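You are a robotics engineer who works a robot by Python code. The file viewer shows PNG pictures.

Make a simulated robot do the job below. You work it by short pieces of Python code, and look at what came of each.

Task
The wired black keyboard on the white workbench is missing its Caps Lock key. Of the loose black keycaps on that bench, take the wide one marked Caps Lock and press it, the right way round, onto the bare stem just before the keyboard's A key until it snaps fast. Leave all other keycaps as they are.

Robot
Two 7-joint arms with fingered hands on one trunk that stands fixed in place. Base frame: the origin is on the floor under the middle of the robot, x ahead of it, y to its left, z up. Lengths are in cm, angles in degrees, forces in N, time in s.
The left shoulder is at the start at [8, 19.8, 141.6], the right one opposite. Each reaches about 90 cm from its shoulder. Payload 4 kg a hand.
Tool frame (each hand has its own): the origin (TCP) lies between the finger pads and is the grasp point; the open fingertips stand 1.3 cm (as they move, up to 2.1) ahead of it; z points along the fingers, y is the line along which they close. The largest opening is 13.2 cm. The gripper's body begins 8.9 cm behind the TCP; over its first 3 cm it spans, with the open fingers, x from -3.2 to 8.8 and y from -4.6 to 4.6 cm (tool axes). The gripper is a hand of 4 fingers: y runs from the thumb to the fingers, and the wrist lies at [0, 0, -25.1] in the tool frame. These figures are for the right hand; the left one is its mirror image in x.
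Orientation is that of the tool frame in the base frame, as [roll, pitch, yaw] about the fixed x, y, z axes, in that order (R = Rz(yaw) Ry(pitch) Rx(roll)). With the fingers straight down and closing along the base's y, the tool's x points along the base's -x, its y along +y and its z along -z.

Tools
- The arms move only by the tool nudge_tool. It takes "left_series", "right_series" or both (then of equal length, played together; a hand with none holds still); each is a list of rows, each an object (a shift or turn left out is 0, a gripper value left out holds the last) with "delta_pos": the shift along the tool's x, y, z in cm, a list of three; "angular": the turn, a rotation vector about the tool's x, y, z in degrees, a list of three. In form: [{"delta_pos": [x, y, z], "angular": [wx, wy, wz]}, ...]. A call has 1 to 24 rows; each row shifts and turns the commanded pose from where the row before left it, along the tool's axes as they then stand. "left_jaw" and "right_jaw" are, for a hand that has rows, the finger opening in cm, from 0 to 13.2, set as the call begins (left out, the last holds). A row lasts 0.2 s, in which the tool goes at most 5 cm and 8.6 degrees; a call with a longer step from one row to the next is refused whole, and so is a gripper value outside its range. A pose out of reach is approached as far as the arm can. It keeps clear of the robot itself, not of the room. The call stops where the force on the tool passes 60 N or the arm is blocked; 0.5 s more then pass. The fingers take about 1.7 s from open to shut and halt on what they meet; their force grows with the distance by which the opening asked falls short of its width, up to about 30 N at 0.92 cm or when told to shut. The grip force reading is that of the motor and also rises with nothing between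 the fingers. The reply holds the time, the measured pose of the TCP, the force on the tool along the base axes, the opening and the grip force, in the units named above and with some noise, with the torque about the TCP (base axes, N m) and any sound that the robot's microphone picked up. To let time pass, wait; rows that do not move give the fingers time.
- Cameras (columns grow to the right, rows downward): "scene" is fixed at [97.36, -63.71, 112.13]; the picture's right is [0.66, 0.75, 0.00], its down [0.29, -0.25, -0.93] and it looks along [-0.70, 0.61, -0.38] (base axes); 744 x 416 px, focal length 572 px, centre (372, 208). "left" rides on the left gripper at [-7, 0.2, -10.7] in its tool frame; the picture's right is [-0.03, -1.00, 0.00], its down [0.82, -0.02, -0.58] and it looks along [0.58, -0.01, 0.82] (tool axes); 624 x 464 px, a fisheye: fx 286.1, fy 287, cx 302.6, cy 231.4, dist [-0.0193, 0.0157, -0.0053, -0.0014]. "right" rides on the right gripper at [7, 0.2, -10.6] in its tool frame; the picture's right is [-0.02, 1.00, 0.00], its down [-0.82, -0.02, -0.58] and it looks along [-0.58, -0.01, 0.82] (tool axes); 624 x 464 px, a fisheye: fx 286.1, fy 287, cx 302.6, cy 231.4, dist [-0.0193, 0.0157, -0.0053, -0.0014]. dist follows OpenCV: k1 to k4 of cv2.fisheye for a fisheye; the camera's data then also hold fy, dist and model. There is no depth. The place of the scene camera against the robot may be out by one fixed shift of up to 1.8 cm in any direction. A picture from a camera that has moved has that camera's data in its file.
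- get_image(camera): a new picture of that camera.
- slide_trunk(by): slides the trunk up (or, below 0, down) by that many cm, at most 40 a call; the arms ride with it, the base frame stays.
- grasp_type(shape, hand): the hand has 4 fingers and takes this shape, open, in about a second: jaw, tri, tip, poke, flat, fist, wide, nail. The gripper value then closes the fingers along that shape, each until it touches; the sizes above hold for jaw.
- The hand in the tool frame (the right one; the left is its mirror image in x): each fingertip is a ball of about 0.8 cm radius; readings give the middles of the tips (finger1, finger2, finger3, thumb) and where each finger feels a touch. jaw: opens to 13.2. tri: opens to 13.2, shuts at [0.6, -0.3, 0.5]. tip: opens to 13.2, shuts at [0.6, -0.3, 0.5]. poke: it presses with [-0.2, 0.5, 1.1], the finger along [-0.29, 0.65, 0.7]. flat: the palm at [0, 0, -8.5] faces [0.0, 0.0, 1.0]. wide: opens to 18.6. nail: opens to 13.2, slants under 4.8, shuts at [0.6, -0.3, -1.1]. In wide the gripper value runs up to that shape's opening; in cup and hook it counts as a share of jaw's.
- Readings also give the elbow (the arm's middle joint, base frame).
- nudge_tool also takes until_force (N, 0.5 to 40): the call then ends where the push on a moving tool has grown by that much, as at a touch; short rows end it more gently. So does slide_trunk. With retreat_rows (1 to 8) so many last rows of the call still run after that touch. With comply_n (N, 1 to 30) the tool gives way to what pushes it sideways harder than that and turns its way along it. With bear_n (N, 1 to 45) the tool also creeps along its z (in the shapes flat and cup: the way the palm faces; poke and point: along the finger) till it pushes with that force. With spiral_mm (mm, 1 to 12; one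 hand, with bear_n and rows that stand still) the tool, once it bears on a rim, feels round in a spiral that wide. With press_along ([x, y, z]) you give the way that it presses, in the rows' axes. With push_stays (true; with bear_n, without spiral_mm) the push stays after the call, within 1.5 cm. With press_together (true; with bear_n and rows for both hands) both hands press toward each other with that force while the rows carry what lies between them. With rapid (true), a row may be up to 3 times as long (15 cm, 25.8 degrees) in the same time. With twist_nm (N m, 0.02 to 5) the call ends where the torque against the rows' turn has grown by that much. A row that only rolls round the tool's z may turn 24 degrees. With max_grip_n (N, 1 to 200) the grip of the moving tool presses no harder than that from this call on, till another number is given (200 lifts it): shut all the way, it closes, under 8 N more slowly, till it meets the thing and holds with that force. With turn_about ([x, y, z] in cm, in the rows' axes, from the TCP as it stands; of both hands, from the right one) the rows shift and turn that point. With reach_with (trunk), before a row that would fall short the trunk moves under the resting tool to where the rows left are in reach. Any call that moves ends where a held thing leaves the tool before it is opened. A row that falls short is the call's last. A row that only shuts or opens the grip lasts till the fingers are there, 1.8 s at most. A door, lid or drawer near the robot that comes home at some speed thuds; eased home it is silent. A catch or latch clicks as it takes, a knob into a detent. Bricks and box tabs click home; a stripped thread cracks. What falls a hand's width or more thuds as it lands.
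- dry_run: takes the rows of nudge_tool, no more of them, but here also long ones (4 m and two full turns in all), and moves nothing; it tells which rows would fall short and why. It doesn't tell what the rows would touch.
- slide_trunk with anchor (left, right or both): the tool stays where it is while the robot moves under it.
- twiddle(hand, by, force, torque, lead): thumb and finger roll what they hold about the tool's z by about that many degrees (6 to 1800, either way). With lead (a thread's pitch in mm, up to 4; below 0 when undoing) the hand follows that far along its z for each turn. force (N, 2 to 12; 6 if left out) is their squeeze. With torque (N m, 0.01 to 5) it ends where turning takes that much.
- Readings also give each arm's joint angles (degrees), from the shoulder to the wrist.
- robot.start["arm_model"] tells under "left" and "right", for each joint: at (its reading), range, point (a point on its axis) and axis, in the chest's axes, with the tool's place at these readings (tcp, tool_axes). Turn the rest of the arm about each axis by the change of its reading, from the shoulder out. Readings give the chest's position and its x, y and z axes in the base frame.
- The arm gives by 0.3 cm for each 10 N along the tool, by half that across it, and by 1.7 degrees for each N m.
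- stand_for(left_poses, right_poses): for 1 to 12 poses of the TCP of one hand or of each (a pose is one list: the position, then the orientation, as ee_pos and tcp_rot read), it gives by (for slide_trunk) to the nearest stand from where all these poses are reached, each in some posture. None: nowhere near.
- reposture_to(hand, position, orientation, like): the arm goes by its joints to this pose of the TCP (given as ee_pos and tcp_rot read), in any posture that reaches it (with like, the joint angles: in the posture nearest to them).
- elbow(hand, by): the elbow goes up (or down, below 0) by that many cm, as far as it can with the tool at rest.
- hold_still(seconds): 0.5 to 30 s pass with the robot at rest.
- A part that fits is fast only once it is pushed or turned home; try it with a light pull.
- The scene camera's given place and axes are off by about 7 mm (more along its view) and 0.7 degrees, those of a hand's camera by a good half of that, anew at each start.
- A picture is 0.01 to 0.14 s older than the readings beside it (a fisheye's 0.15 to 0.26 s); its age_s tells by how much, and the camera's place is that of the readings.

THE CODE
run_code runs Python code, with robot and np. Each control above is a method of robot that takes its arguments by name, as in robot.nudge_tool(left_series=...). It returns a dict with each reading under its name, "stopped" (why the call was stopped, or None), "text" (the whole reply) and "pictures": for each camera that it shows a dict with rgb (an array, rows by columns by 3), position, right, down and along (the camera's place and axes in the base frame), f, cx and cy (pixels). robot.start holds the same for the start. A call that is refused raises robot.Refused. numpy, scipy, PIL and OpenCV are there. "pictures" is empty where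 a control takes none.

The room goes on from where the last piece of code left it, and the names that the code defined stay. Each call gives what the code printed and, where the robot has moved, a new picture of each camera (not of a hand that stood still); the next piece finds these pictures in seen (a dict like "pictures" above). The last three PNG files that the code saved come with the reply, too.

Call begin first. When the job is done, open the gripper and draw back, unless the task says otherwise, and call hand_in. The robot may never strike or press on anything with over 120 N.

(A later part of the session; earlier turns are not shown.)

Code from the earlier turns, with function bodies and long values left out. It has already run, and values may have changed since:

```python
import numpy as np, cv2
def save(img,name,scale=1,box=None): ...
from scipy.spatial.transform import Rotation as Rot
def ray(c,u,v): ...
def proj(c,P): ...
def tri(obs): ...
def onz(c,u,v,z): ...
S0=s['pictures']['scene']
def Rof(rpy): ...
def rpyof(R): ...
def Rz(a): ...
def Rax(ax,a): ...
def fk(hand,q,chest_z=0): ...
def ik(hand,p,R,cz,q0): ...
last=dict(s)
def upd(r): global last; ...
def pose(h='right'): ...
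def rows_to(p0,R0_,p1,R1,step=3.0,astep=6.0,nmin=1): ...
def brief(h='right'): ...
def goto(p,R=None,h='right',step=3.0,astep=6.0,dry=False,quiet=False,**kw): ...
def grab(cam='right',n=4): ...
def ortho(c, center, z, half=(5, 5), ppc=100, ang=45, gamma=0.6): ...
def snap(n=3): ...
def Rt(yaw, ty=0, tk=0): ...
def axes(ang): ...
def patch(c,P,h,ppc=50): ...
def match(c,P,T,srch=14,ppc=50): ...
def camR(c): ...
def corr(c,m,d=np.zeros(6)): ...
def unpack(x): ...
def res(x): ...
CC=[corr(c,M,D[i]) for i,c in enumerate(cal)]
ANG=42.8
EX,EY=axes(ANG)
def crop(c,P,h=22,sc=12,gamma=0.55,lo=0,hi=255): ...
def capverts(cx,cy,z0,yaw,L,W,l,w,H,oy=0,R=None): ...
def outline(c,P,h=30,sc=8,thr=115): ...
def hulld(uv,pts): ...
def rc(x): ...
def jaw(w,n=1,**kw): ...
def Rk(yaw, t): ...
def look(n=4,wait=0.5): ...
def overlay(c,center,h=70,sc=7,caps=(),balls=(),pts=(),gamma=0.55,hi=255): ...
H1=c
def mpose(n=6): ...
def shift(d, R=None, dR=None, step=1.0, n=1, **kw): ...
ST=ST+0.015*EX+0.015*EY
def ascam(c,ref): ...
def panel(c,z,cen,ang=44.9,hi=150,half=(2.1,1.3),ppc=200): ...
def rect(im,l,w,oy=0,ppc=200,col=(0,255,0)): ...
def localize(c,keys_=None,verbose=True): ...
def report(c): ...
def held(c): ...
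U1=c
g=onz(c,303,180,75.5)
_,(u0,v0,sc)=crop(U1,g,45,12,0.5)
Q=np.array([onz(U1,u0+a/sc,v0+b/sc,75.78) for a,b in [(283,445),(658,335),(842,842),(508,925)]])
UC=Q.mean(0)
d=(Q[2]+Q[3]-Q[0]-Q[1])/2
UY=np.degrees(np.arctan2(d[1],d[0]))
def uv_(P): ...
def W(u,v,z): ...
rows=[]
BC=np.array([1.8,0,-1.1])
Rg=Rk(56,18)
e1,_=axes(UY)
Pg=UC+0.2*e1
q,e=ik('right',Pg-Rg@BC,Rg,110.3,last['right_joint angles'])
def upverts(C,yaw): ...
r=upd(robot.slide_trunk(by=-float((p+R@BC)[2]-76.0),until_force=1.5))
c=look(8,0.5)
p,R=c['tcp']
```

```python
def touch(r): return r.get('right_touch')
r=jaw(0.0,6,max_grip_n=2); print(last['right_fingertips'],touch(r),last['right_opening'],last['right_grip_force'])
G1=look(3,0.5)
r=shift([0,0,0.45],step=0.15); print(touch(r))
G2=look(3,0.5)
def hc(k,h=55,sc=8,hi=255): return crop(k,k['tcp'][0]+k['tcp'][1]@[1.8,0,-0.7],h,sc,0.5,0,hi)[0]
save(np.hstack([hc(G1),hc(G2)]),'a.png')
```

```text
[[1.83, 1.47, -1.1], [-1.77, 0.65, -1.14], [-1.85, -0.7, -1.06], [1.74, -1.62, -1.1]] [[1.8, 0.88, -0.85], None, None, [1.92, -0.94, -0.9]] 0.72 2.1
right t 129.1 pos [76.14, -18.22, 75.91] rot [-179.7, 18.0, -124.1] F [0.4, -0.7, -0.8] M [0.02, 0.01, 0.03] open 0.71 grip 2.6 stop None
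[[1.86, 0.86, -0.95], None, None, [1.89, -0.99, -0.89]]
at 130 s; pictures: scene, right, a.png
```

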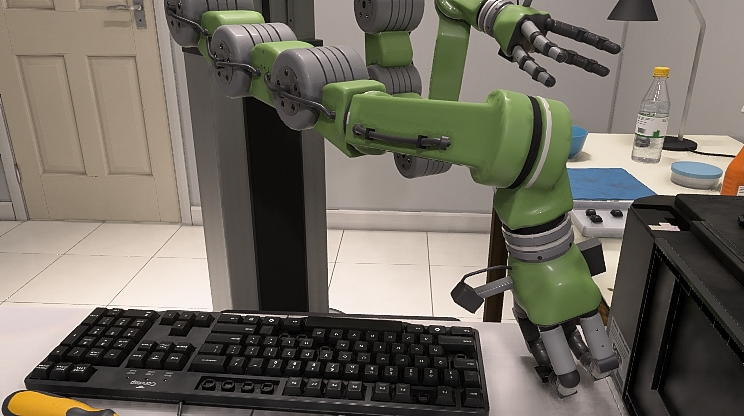

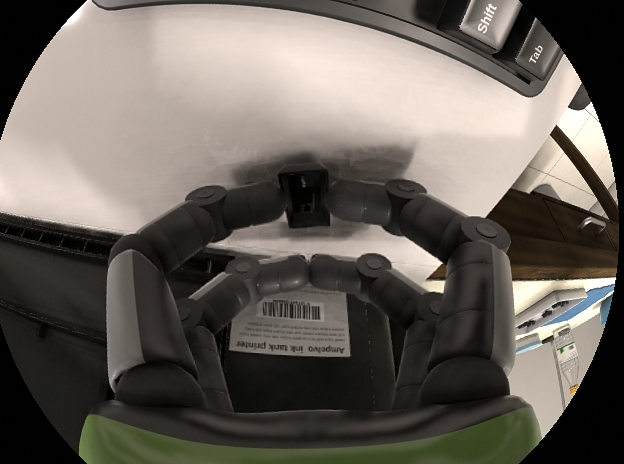

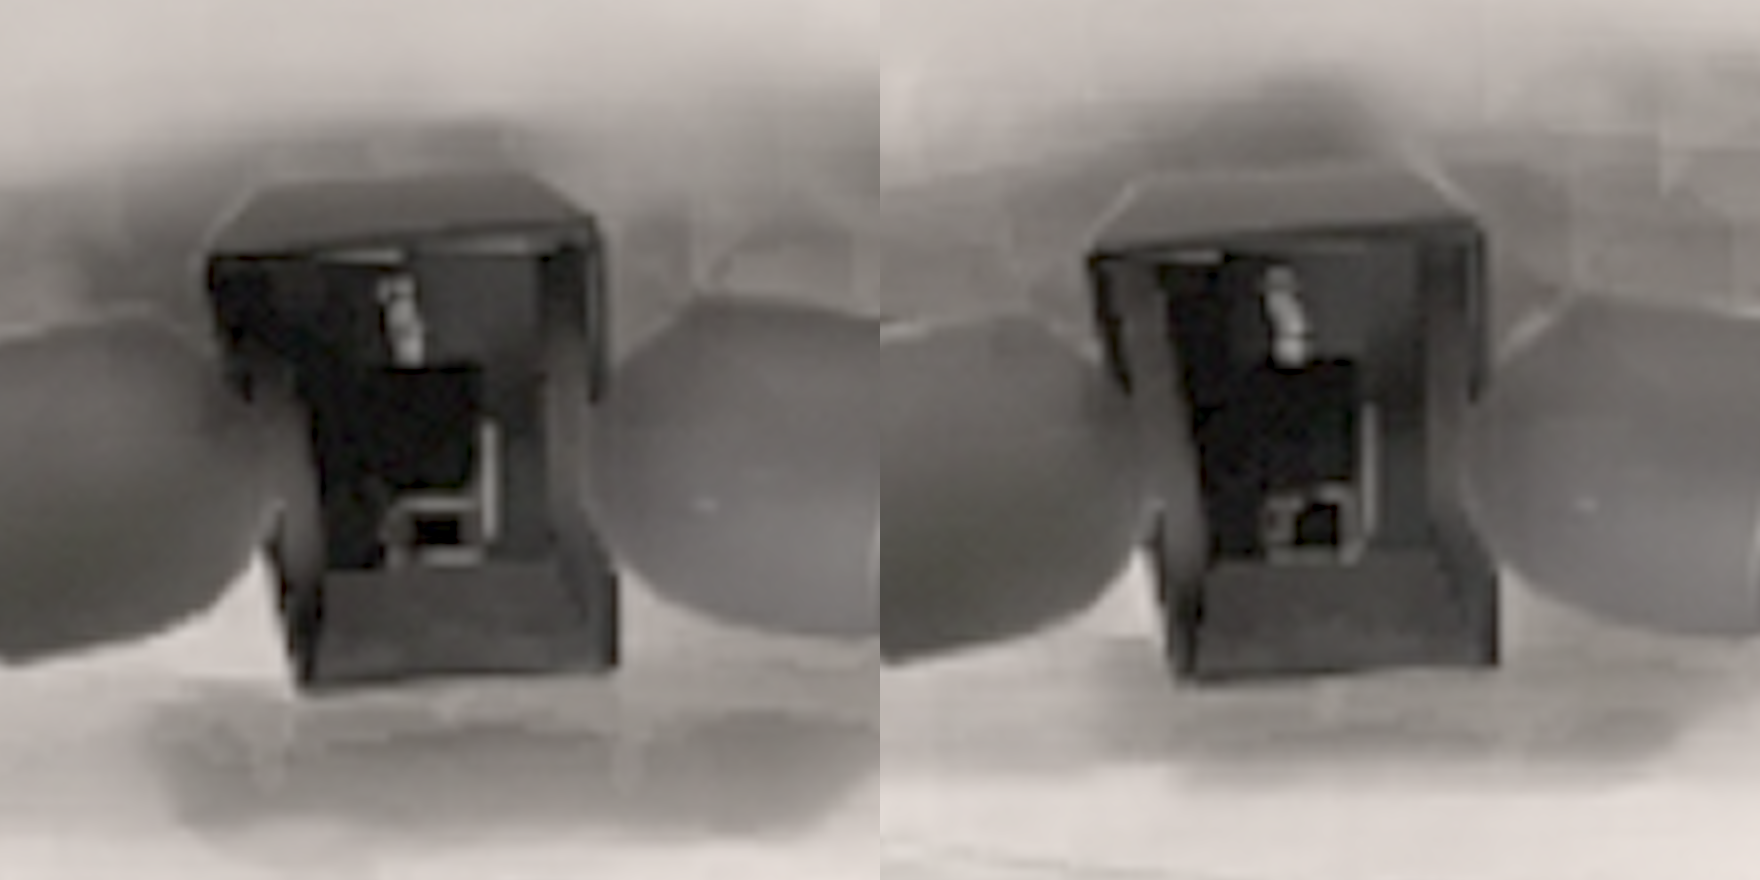

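```python
def path_rows(poses):
    rows=[]
    for (p0,R0_),(p1,R1) in zip(poses[:-1],poses[1:]):
        rows.append({'delta_pos':[float(x) for x in R0_.T@(p1-p0)],'angular':[float(x) for x in Rot.from_matrix(R0_.T@R1).as_rotvec(degrees=True)]})
    return rows
def bmove(B1=None,R1=None,dB=None,start=None,step=0.4,astep=2.5,pt=None,**kw):
    # move the pinch point (pt in tool frame) on a line while turning about it
    pt=BC if pt is None else pt
    p0,R0_=start if start is not None else mpose()
    B0=p0+R0_@pt
    if B1 is None: B1=B0+(np.zeros(3) if dB is None else np.array(dB,float))
    if R1 is None: R1=R0_
    rv=Rot.from_matrix(R1@R0_.T).as_rotvec()
    n=int(max(1,np.ceil(np.linalg.norm(B1-B0)/step),np.ceil(np.degrees(np.linalg.norm(rv))/astep)))
    ps=[]
    for s_ in np.linspace(0,1,n+1):
        R=Rot.from_rotvec(rv*s_).as_matrix()@R0_; ps.append((B0+(B1-B0)*s_-R@pt,R))
    rows=path_rows(ps)
    while rows:
        r=upd(robot.nudge_tool(right_series=rows[:24],**kw)); rows=rows[24:]
        if r['stopped']: break
    brief()
    if 'short' in r['text'] or 'out of reach' in r['text']: print([l for l in r['text'].split('\n') if 'reach' in l or 'short' in l])
    print('touch',touch(r)); return r
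r=bmove(W(-6.5,0,76.45),Rk(38.5,18))
G3=look(3,0.5); p,R=G3['tcp']; print(uv_(p+R@BC),rpyof(R),last['right_joint angles'])
save(np.hstack([hc(G2),hc(G3)]),'a.png')
```

```text
right t 131.5 pos [74.28, -19.64, 75.9] rot [179.8, 18.0, -141.6] F [0.2, -0.1, 0.8] M [-0.01, -0.02, 0.02] open 0.71 grip 2.3 stop None
touch [[1.77, 0.93, -0.86], None, None, [1.82, -1.07, -0.94]]
[-6.398 -0.161 76.449] [ 179.721   18.068 -141.62 ] [4.7, 50.1, 19.0, 37.3, 155.0, 113.8, 11.5]
at 132 s; pictures: scene, right, a.png
```

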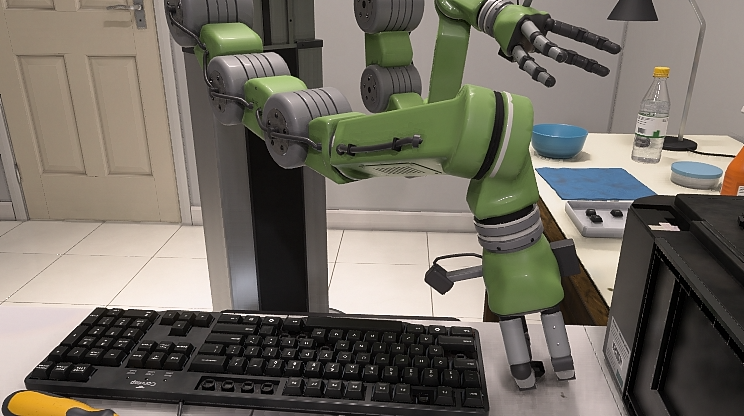

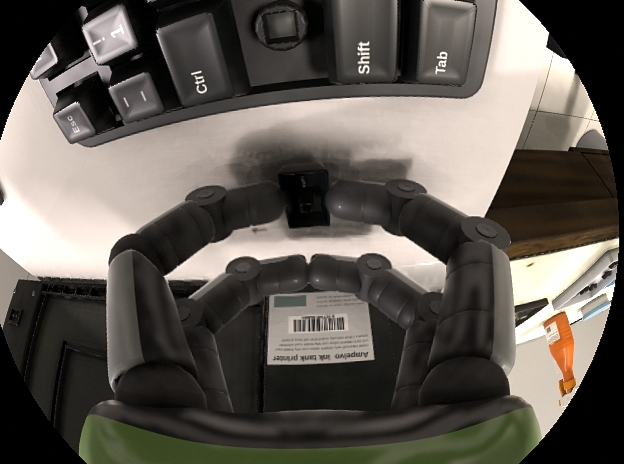

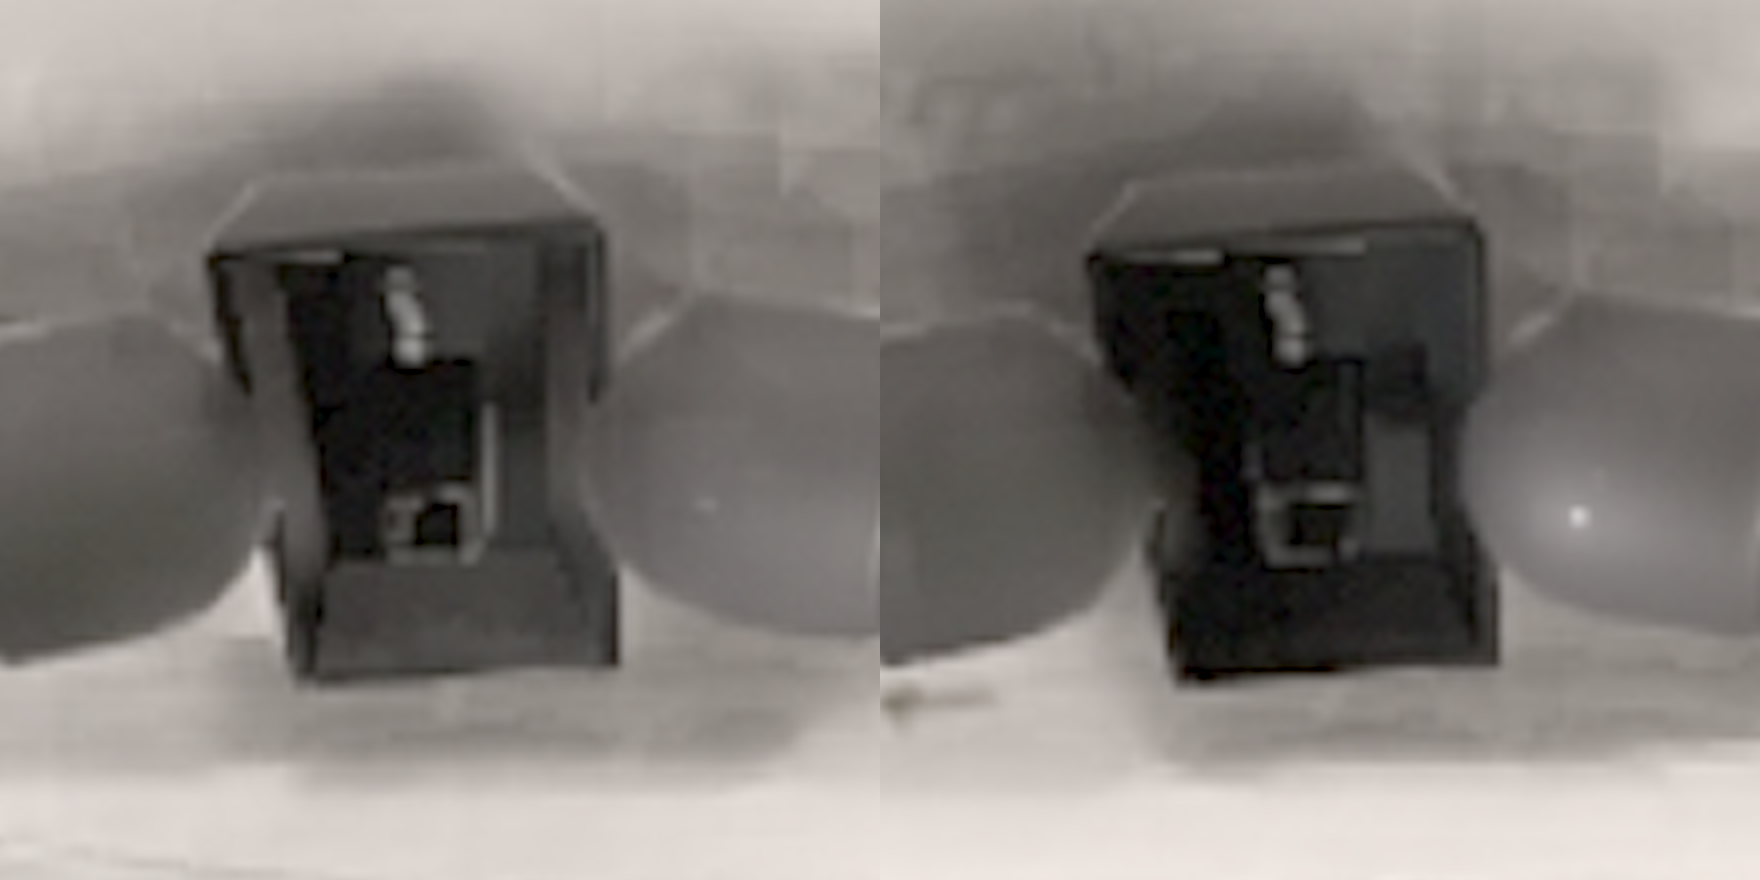

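```python
r=bmove(W(-6.5,0,76.6),Rk(38.5,35))
G4=look(3,0.5); p,R=G4['tcp']; print(uv_(p+R@BC),rpyof(R),last['right_joint angles'])
r=bmove(dB=[0,0,76.03-(p+R@BC)[2]],step=0.06,until_force=2.5)
G5=look(3,0.5); p,R=G5['tcp']; print(uv_(p+R@BC)); print(last.get('right_mean force'))
r=bmove(dB=[0,0,0.4],step=0.1)
G6=look(3,0.5)
save(np.hstack([hc(k,50,6) for k in (G4,G5,G6)]),'a.png')
```

```text
right t 134.5 pos [74.32, -19.69, 76.58] rot [180.0, 30.3, -141.6] F [-0.2, 0.2, 0.3] M [-0.02, -0.01, 0.01] open 0.71 grip 1.9 stop None
touch [[1.85, 0.9, -0.94], None, None, [1.84, -0.87, -0.9]]
[-6.484 -0.063 76.601] [ 179.945   30.424 -141.468] [7.9, 43.1, 14.3, 57.9, 164.1, 113.7, 11.6]
right t 137.2 pos [74.39, -19.67, 75.99] rot [179.9, 30.4, -141.5] F [-0.1, 1.0, 0.8] M [-0.02, 0.02, -0.01] open 0.71 grip 2.4 stop None
touch [[1.89, 0.94, -0.85], None, None, [1.85, -0.92, -1.05]]
[-6.506  0.077 76.161]
[0.52, 0.33, 1.04]
right t 139.0 pos [74.52, -19.57, 76.3] rot [179.8, 30.4, -141.6] F [0.4, 0.2, 0.5] M [0.0, 0.03, -0.02] open 0.71 grip 2.2 stop None
touch [[1.9, 0.83, -0.95], None, None, [1.96, -0.83, -0.95]]
at 140 s; pictures: scene, right, a.png
```

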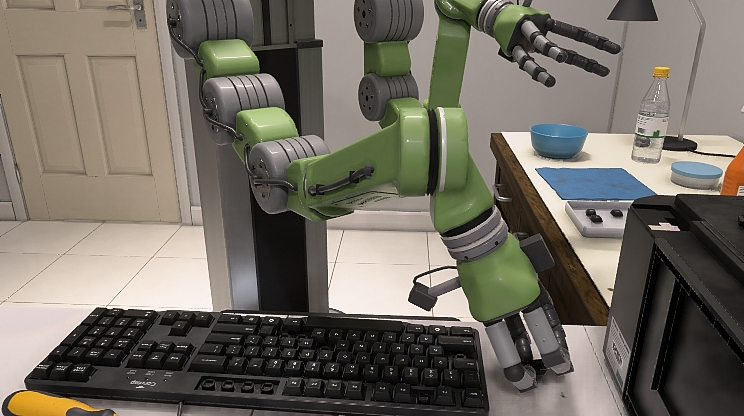

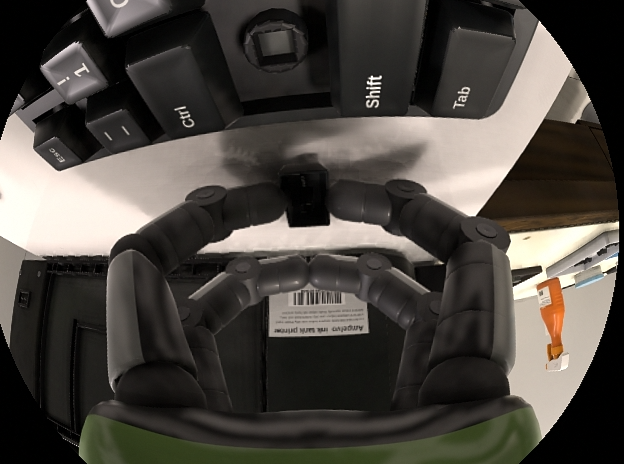

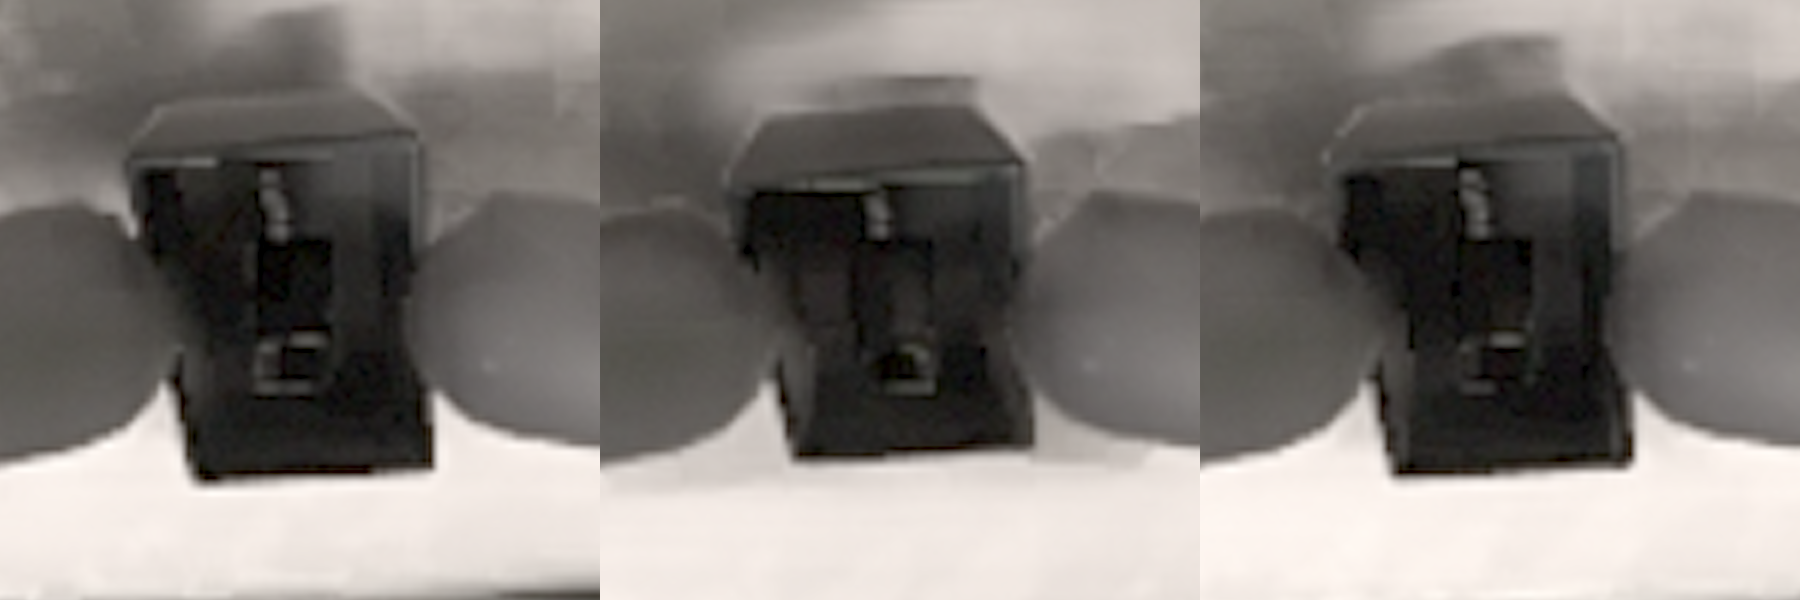

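```python
r=upd(robot.hold_still(seconds=3)); print('free',r['right_mean force'],r['right_moment'])
ims=[]
for dz in (-0.2,-0.1,-0.1):
    r=bmove(dB=[0,0,dz],step=0.05,until_force=2.5)
    r=upd(robot.hold_still(seconds=3)); k=look(6,0.5); p,R=k['tcp']; print(dz,uv_(p+R@BC),r['right_mean force'],touch(r)); ims.append(hc(k,50,6))
save(np.hstack(ims),'a.png')
```

```text
free [-0.02, -0.06, -0.04] [0.04, -0.02, 0.02]
right t 143.7 pos [74.43, -19.55, 76.04] rot [180.0, 30.6, -141.7] F [0.4, 0.2, -0.3] M [0.03, 0.01, 0.04] open 0.71 grip 1.7 stop None
touch [[1.88, 0.9, -0.89], None, None, [1.89, -0.87, -0.92]]
-0.2 [-6.552 -0.094 76.25 ] [0.13, 0.1, 0.2] [[1.94, 0.97, -0.9], None, None, [1.91, -0.9, -0.95]]
right t 147.8 pos [74.43, -19.55, 76.03] rot [179.9, 30.4, -141.5] F [0.9, -0.2, -0.1] M [0.02, -0.01, 0.01] open 0.71 grip 2.4 stop None
touch [[1.95, 0.92, -0.88], None, None, [1.95, -0.91, -0.86]]
-0.1 [-6.552 -0.094 76.25 ] [0.09, 0.06, 0.22] [[1.84, 0.92, -0.79], None, None, [1.93, -0.96, -0.91]]
right t 152.0 pos [74.41, -19.62, 76.03] rot [179.9, 30.4, -141.5] F [0.3, 0.2, 0.5] M [0.01, 0.02, -0.03] open 0.71 grip 2.5 stop None
touch [[1.9, 0.98, -0.87], None, None, [1.92, -0.89, -0.89]]
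-0.1 [-6.447 -0.058 76.1  ] [0.46, 0.45, 0.84] [[1.87, 0.84, -0.82], None, None, [1.91, -0.91, -0.83]]
at 156 s; pictures: scene, a.png
```

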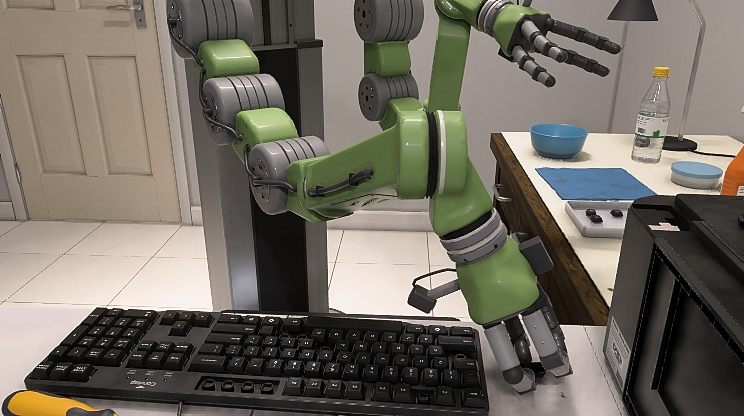

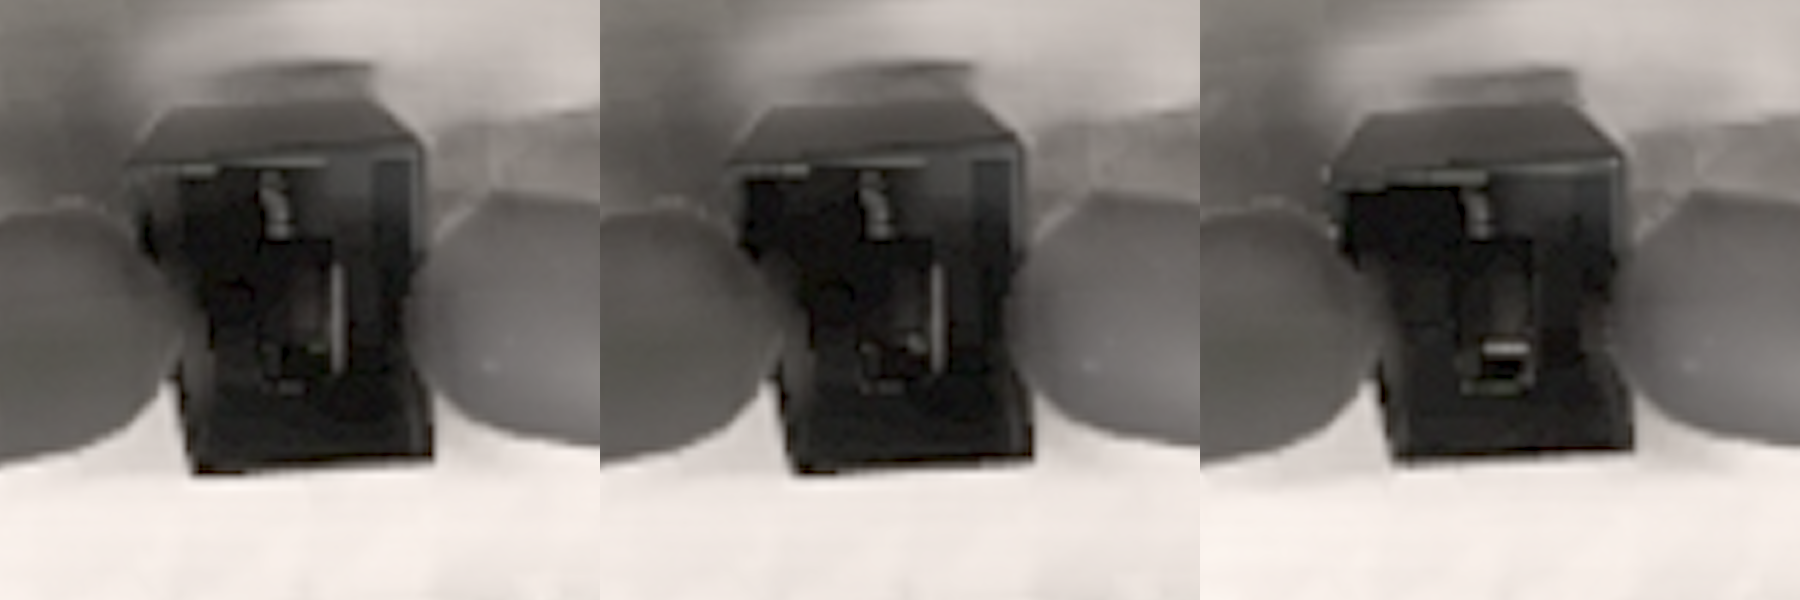

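```python
r=bmove(dB=[0,0,0.5],step=0.1)
r=bmove(W(-6.5,0,76.5),Rk(38.5,18))
print(last['right_joint angles'],last['chest position'])
BM=np.array([-1.8,0,-1.1])
def chk(B,R,pt,cz,q0,lab=''):
    q,e=ik('right',B-R@pt,R,cz,q0); pts=fk('right',q,cz)[2]
    print(lab,cz,q.round(0),round(e,2),'elbow',pts[3].round(0),'wrist',pts[5].round(0)); return q
for cz in (108.2,113):
    q=last['right_joint angles']
    for yaw,t,u,v in [(60,14,-6.5,-1),(90,10,-6.8,-2),(110,6,-7,-3),(128.5,4,-7,-3)]:
        q=chk(W(u,v,76.4),Rk(yaw,t),BC,cz,q,f'+pair yaw{yaw} t{t}')
    for t in (-10,-20,-40,-60,-75):
        q=chk(W(-7,-3.8,76),Rk(132.8,t),BM,cz,q,f'-pair t{t}')
    for t,v in ((-10,-2),(-10,0),(-15,1)):
        q=chk(W(-7,v,77.3),Rk(132.8,t),BM,cz,q,f'-pair t{t} v{v}')
```

```text
right t 156.7 pos [74.38, -19.72, 76.47] rot [-179.9, 30.5, -141.6] F [-0.1, 0.0, 0.0] M [0.02, 0.01, -0.01] open 0.71 grip 2.6 stop None
touch [[1.94, 0.85, -0.85], None, None, [1.92, -0.94, -0.96]]
right t 158.3 pos [74.42, -19.8, 76.07] rot [-179.9, 17.6, -141.5] F [-0.9, 0.3, 0.6] M [-0.02, -0.01, -0.02] open 0.71 grip 1.9 stop None
touch [[1.83, 0.99, -0.91], None, None, [1.89, -1.03, -0.84]]
[4.4, 54.5, 11.0, 45.1, 151.3, 119.6, 9.2] [0.38, 0.03, 106.35]
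+pair yaw60 t14 108.2 [  4.  61.   6.  35. 153. 118. -12.] 0.0 elbow [ 39. -22.  97.] wrist [ 70. -24. 100.]
+pair yaw90 t10 108.2 [  2.  70.   2.  23. 150. 118. -40.] 0.0 elbow [ 41. -21. 101.] wrist [ 72. -22. 100.]
+pair yaw110 t6 108.2 [ -1.  67.   9.  20. 144. 121. -60.] 0.0 elbow [ 41. -19. 101.] wrist [ 71. -19. 100.]
+pair yaw128.5 t4 108.2 [ -1.  64.  15.  16. 142. 121. -78.] 0.0 elbow [ 40. -19. 101.] wrist [ 71. -18. 100.]
-pair t-10 108.2 [ -4.  52.  25.  24. 133. 117. -79.] 0.0 elbow [ 38. -18.  98.] wrist [ 69. -16. 100.]
-pair t-20 108.2 [ -7.  41.  32.  33. 126. 115. -77.] 0.0 elbow [ 36. -17.  94.] wrist [ 66. -13.  99.]
-pair t-40 108.2 [-13.  27.  36.  46. 113. 105. -68.] 0.0 elbow [ 32. -14.  89.] wrist [61. -8. 96.]
-pair t-60 108.2 [-19.  20.  33.  52.  98.  93. -53.] 0.0 elbow [ 28. -13.  85.] wrist [57. -3. 90.]
-pair t-75 108.2 [-22.  19.  27.  52.  84.  86. -39.] 0.0 elbow [ 26. -13.  83.] wrist [55. -1. 84.]
-pair t-10 v-2 108.2 [ -2.  59.  17.  25. 134. 116. -80.] 0.0 elbow [ 39. -19.  99.] wrist [ 70. -17. 101.]
-pair t-10 v0 108.2 [ -1.  68.   7.  21. 137. 109. -78.] 0.0 elbow [ 41. -19. 101.] wrist [ 71. -19. 101.]
-pair t-15 v1 108.2 [ -2.  63.  11.  25. 134. 109. -77.] 0.0 elbow [ 40. -19.  99.] wrist [ 71. -18. 101.]
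+pair yaw60 t14 113 [  4.  62.   1.  32. 158. 108.  -8.] 0.0 elbow [ 39. -22. 101.] wrist [ 70. -24. 100.]
+pair yaw90 t10 113 [  2.  79. -12.  19. 158. 103. -35.] 0.13 elbow [ 41. -21. 106.] wrist [ 71. -22. 100.]
+pair yaw110 t6 113 [ -1.  83. -14.  13. 154. 101. -51.] 0.0 elbow [ 42. -19. 108.] wrist [ 71. -19. 100.]
+pair yaw128.5 t4 113 [ -1.  86. -15.   7. 154.  97. -67.] 0.0 elbow [ 42. -19. 110.] wrist [ 71. -18. 100.]
-pair t-10 113 [ -4.  94. -24.   4. 148.  82. -60.] 0.67 elbow [ 42. -18. 112.] wrist [ 70. -16. 100.]
-pair t-20 113 [ -7.  93. -24.   4. 139.  79. -52.] 2.17 elbow [ 41. -16. 111.] wrist [ 69. -12.  99.]
-pair t-40 113 [-14.  89. -24.   4. 116.  77. -30.] 4.22 elbow [ 40. -12. 109.] wrist [67. -5. 95.]
-pair t-60 113 [-21.  82. -24.   4.  88.  80.  -7.] 4.41 elbow [ 39.  -8. 105.] wrist [62.  1. 88.]
-pair t-75 113 [-23.  76. -24.   4.  68.  86.   6.] 3.28 elbow [ 37.  -7. 102.] wrist [59.  2. 82.]
-pair t-10 v-2 113 [ -2.  95. -24.   4. 148.  82. -61.] 0.11 elbow [ 42. -19. 113.] wrist [ 70. -17. 101.]
-pair t-10 v0 113 [ -1.  84. -16.  15. 145.  91. -68.] 0.0 elbow [ 42. -19. 109.] wrist [ 71. -19. 101.]
-pair t-15 v1 113 [ -2.  92. -22.   8. 145.  80. -60.] 0.0 elbow [ 42. -19. 111.] wrist [ 71. -18. 101.]
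at 158 s; pictures: scene, right
```

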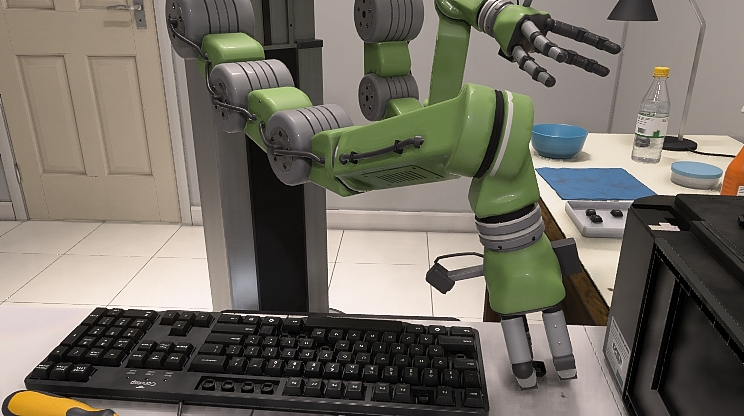

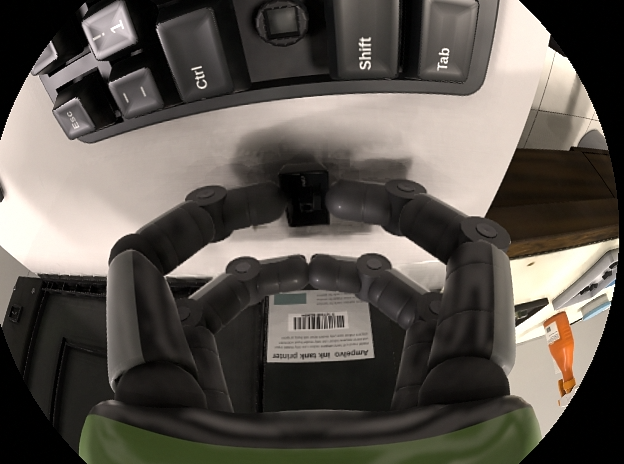

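```python
def wall(c,u,vr=(-14,10),zr=(73,95),ppc=18):
    a=np.arange(vr[0],vr[1],1/ppc); b=np.arange(zr[1],zr[0],-1/ppc); A,B=np.meshgrid(a,b)
    P=np.array([ST[0],ST[1],0])+u*EX+A[...,None]*EY+B[...,None]*np.array([0,0,1.])
    uv=proj(c,P).astype(np.float32); return cv2.remap(c['rgb'].astype(np.float32),uv[...,0],uv[...,1],cv2.INTER_LINEAR)
for u in np.arange(-16.4,-14.3,0.2):
    I=[wall(c,u,(-3.5,3),(76,81)).mean(2) for c in (CC[0],CC[1],CC[2],CC[3],CC[8],H1)]
    I=[(i-i.mean())/i.std() for i in I]; print(round(u,1),round(float(np.mean(I,0).var()),3),end='; ')
save(np.hstack([255*(wall(c,-15.3)/255)**0.5 for c in (CC[0],CC[3],CC[8],U1)]),'a.png')
ims=[ortho(c,W(-8,-4,0)[:2],75.0,(10,9),25,ang=ANG,gamma=0.8) for c in (CC[0],CC[1],CC[3])]
for im in ims: cv2.drawMarker(im,(250,225),(255,0,0),0,12)
save(np.hstack(ims),'b.png')
```

```text
-16.4 0.8; -16.2 0.811; -16.0 0.826; -15.8 0.843; -15.6 0.861; -15.4 0.875; -15.2 0.882; -15.0 0.878; -14.8 0.864; -14.6 0.851; -14.4 0.838;
at 158 s; pictures: a.png, b.png
```

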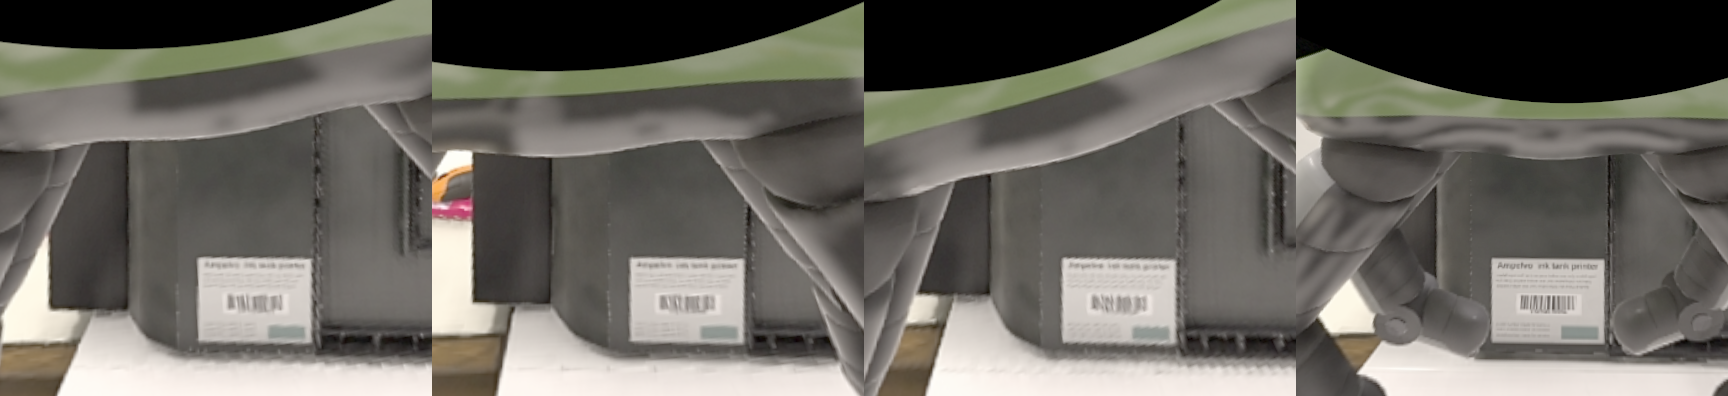

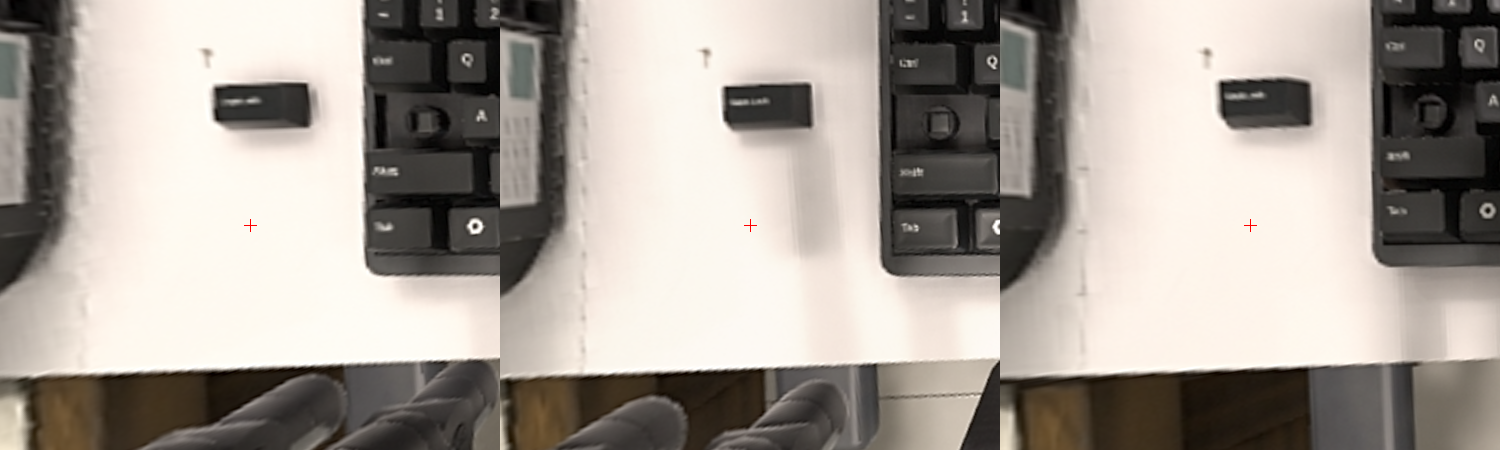

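```python
r=bmove(W(-6.3,-0.5,77.9),Rk(45,15),step=0.3)
r=bmove(W(-6.3,-2.5,77.9),Rk(90,8),astep=3,until_force=2.5)
if not r['stopped']:
    r=bmove(W(-6.8,-3.3,77.9),Rk(128.5,5),astep=3,until_force=2.5)
G7=look(6,0.5); p,R=G7['tcp']; print(uv_(p+R@BC),rpyof(R),last['right_joint angles'],last['chest position'])
```

```text
right t 159.9 pos [73.65, -19.27, 77.24] rot [-180.0, 15.0, -134.8] F [-0.1, -0.2, -1.6] M [-0.02, -0.03, -0.02] open 0.71 grip 2.4 stop None
touch [[1.92, 0.86, -0.84], None, None, [1.91, -0.89, -0.91]]
right t 163.6 pos [70.97, -17.24, 76.97] rot [179.8, 8.2, -90.3] F [-0.9, -0.2, 0.8] M [0.02, 0.0, -0.01] open 0.71 grip 2.0 stop None
touch [[1.95, 0.93, -0.95], None, None, [1.89, -0.98, -0.85]]
right t 166.6 pos [69.45, -16.67, 77.0] rot [-179.8, 5.0, -51.4] F [-0.3, 0.2, -0.1] M [-0.02, 0.03, -0.01] open 0.71 grip 1.8 stop None
touch [[1.96, 0.81, -0.89], None, None, [1.97, -0.98, -0.89]]
[-6.77  -3.406 78.022] [-179.842    4.978  -51.602] [-1.1, 62.1, 19.8, 20.6, 135.2, 133.0, -85.3] [0.4, -0.02, 105.64]
at 167 s; pictures: scene, right
```

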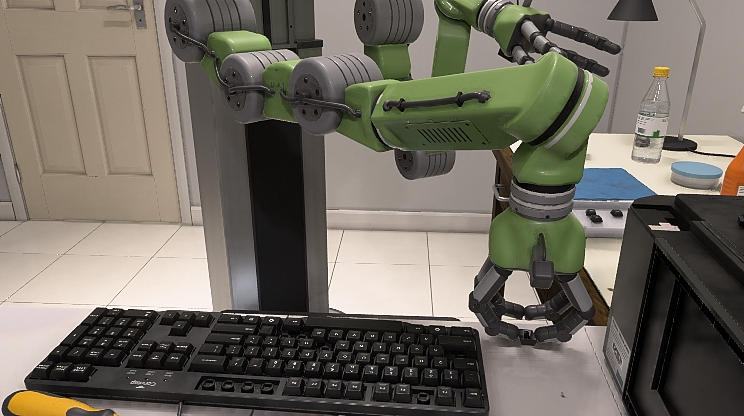

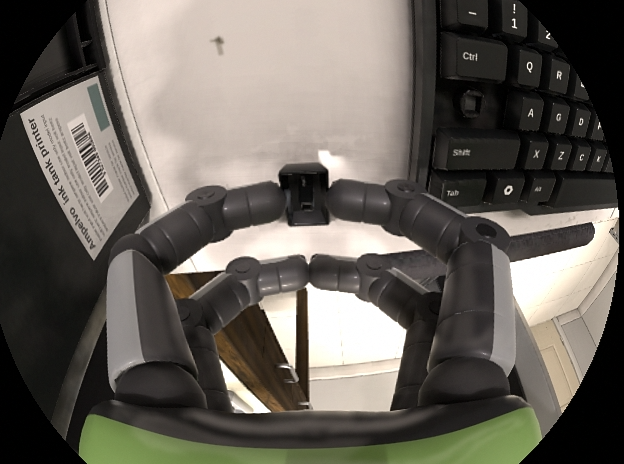

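```python
r=bmove(W(-8.05,-3.3,77.0),Rk(128.5,7),step=0.3,until_force=2.5)
p,R=mpose(); print(uv_(p+R@BC))
r=bmove(W(-8.05,-3.3,76.12),start=(p,R),step=0.1,until_force=1.5)
p,R=mpose(); print(uv_(p+R@BC))
r=jaw(2.4,5)
G8=look(6,0.5); p,R=G8['tcp']; print(uv_(p+R@BC),touch(r))
save(hc(G8,55,10),'a.png')
```

```text
right t 169.3 pos [70.46, -15.88, 75.98] rot [-179.9, 6.8, -51.0] F [0.0, 0.1, 1.0] M [-0.04, -0.01, -0.02] open 0.71 grip 2.4 stop None
touch [[1.82, 0.86, -0.88], None, None, [1.87, -1.04, -0.9]]
[-8.043 -3.156 76.971]
right t 171.4 pos [70.3, -15.77, 75.26] rot [-179.9, 6.8, -51.1] F [0.4, 0.2, 0.2] M [0.0, -0.03, 0.01] open 0.71 grip 2.1 stop None
touch [[1.78, 0.82, -0.85], None, None, [1.86, -1.0, -0.9]]
[-8.034 -3.368 76.107]
[-8.035 -3.351 76.125] None
at 174 s; pictures: scene, right, a.png
```

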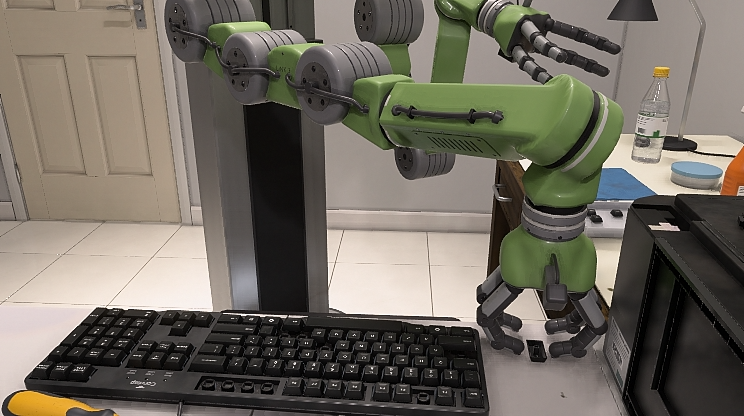

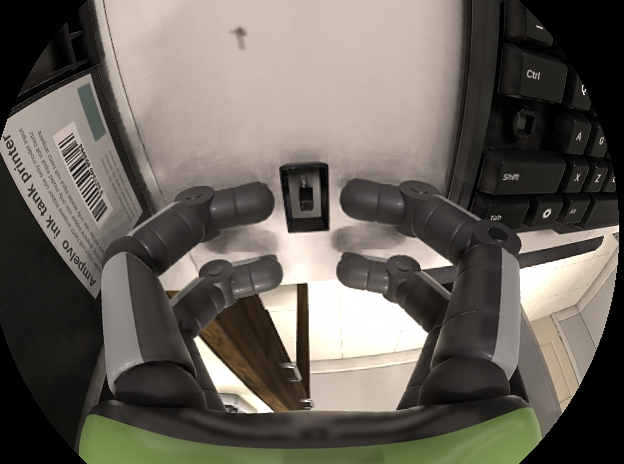

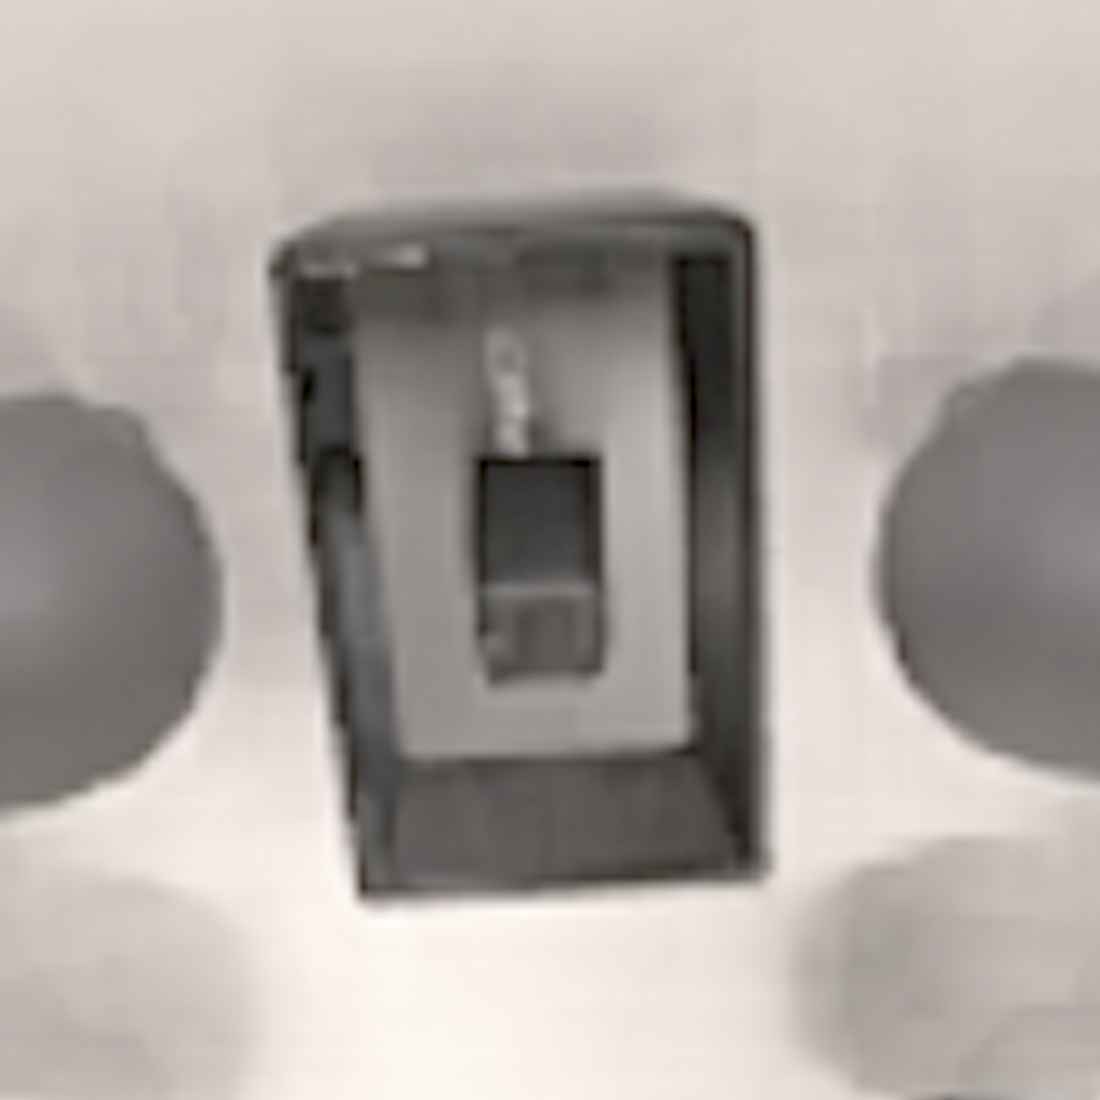

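```python
def fitup(c,cen,h,sc,pts,z=75.78):
    _,(u0,v0,sc)=crop(c,cen,h,sc)
    Q=np.array([onz(c,u0+a/sc,v0+b/sc,z) for a,b in pts]); C=Q.mean(0); d=(Q[2]+Q[3]-Q[0]-Q[1])/2
    yaw=np.degrees(np.arctan2(d[1],d[0])); print(uv_(C),yaw,np.linalg.norm(d),np.linalg.norm(Q[1]-Q[0]),np.linalg.norm(Q[2]-Q[3])); return C,yaw
UC,UY=fitup(G8,G8['tcp'][0]+G8['tcp'][1]@[1.8,0,-0.7],55,10,[(272,252),(757,218),(772,878),(362,903)])
r=bmove(dB=[0,0,3.0],step=0.5,until_force=2.5)
r=bmove(W(-7.9,-4.3,79.0),Rk(UY,-15),pt=BM,until_force=2.5,astep=3)
r=bmove(W(-8.0,-4.3,79.0),Rk(UY,-50),pt=BM,until_force=2.5,astep=3)
print(last['right_joint angles'],last['chest position'],last['right_elbow'])
```

```text
[-8.093 -3.519 75.78 ] 131.31534574421303 3.149390146190834 1.7369355695910829 1.742129282941885
right t 175.7 pos [70.37, -15.93, 78.13] rot [-179.9, 6.8, -51.0] F [0.5, 0.6, -0.2] M [0.02, -0.03, -0.02] open 2.32 grip 0.1 stop None
touch None
right t 178.6 pos [72.22, -18.38, 78.46] rot [-179.9, -14.9, -48.9] F [0.5, -0.1, 0.4] M [-0.04, 0.02, 0.02] open 2.32 grip 0.0 stop None
touch None
right t 181.4 pos [72.3, -18.14, 79.66] rot [179.6, -50.3, -48.3] F [-0.1, -0.7, 0.0] M [0.0, 0.03, -0.02] open 2.32 grip 0.0 stop None
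touch None
[-17.5, 27.6, 37.3, 48.8, 101.1, 107.3, -67.4] [0.35, 0.03, 105.64] [31.48, -12.41, 86.75]
at 181 s; pictures: scene, right
```

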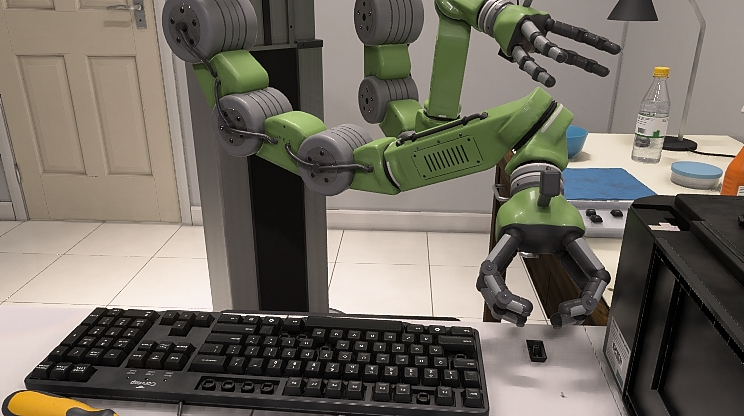

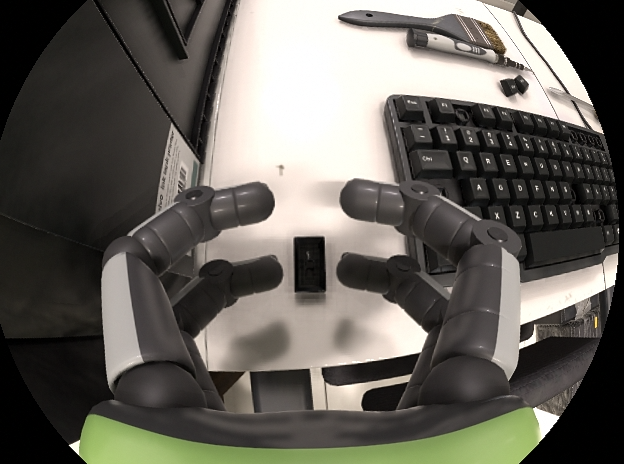

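```python
e1,e2=axes(UY)
PB=UC-0.8*e1
r=bmove(np.array([PB[0],PB[1],79.0]),Rk(UY,-75),pt=BM,until_force=2.5,astep=3)
r=bmove(np.array([PB[0],PB[1],77.0]),Rk(UY,-75),pt=BM,until_force=2,step=0.25)
c=look(6,0.5); p,R=c['tcp']; print(uv_(p+R@BM),uv_(PB),rpyof(R),last['right_joint angles'],last['chest position'],last['right_elbow'])
save(overlay(c,p+R@[-1.8,0,-0.5],60,9,caps=[upverts(UC,UY)],pts=[p+R@BM,np.array([*(p+R@BM)[:2],75.78])]),'a.png')
sc_=grab('scene',3); save(255*(sc_['rgb'][250:380,460:630]/255)**0.7,'b.png',7)
```

```text
right t 183.6 pos [72.0, -17.79, 80.32] rot [179.4, -74.9, -48.2] F [-0.6, -0.4, 0.5] M [-0.01, -0.04, -0.04] open 2.32 grip 0.2 stop None
touch None
right t 185.6 pos [72.15, -17.6, 78.42] rot [179.4, -74.9, -48.2] F [-0.9, 0.1, -0.5] M [-0.02, 0.0, -0.02] open 2.32 grip 0.0 stop None
touch None
[-8.138 -4.422 76.88 ] [-8.113 -4.319 75.78 ] [179.633 -74.974 -48.307] [-23.0, 21.6, 28.7, 51.9, 82.3, 90.5, -43.8] [0.26, 0.02, 105.77] [27.67, -11.32, 82.32]
at 186 s; pictures: scene, right, a.png, b.png
```

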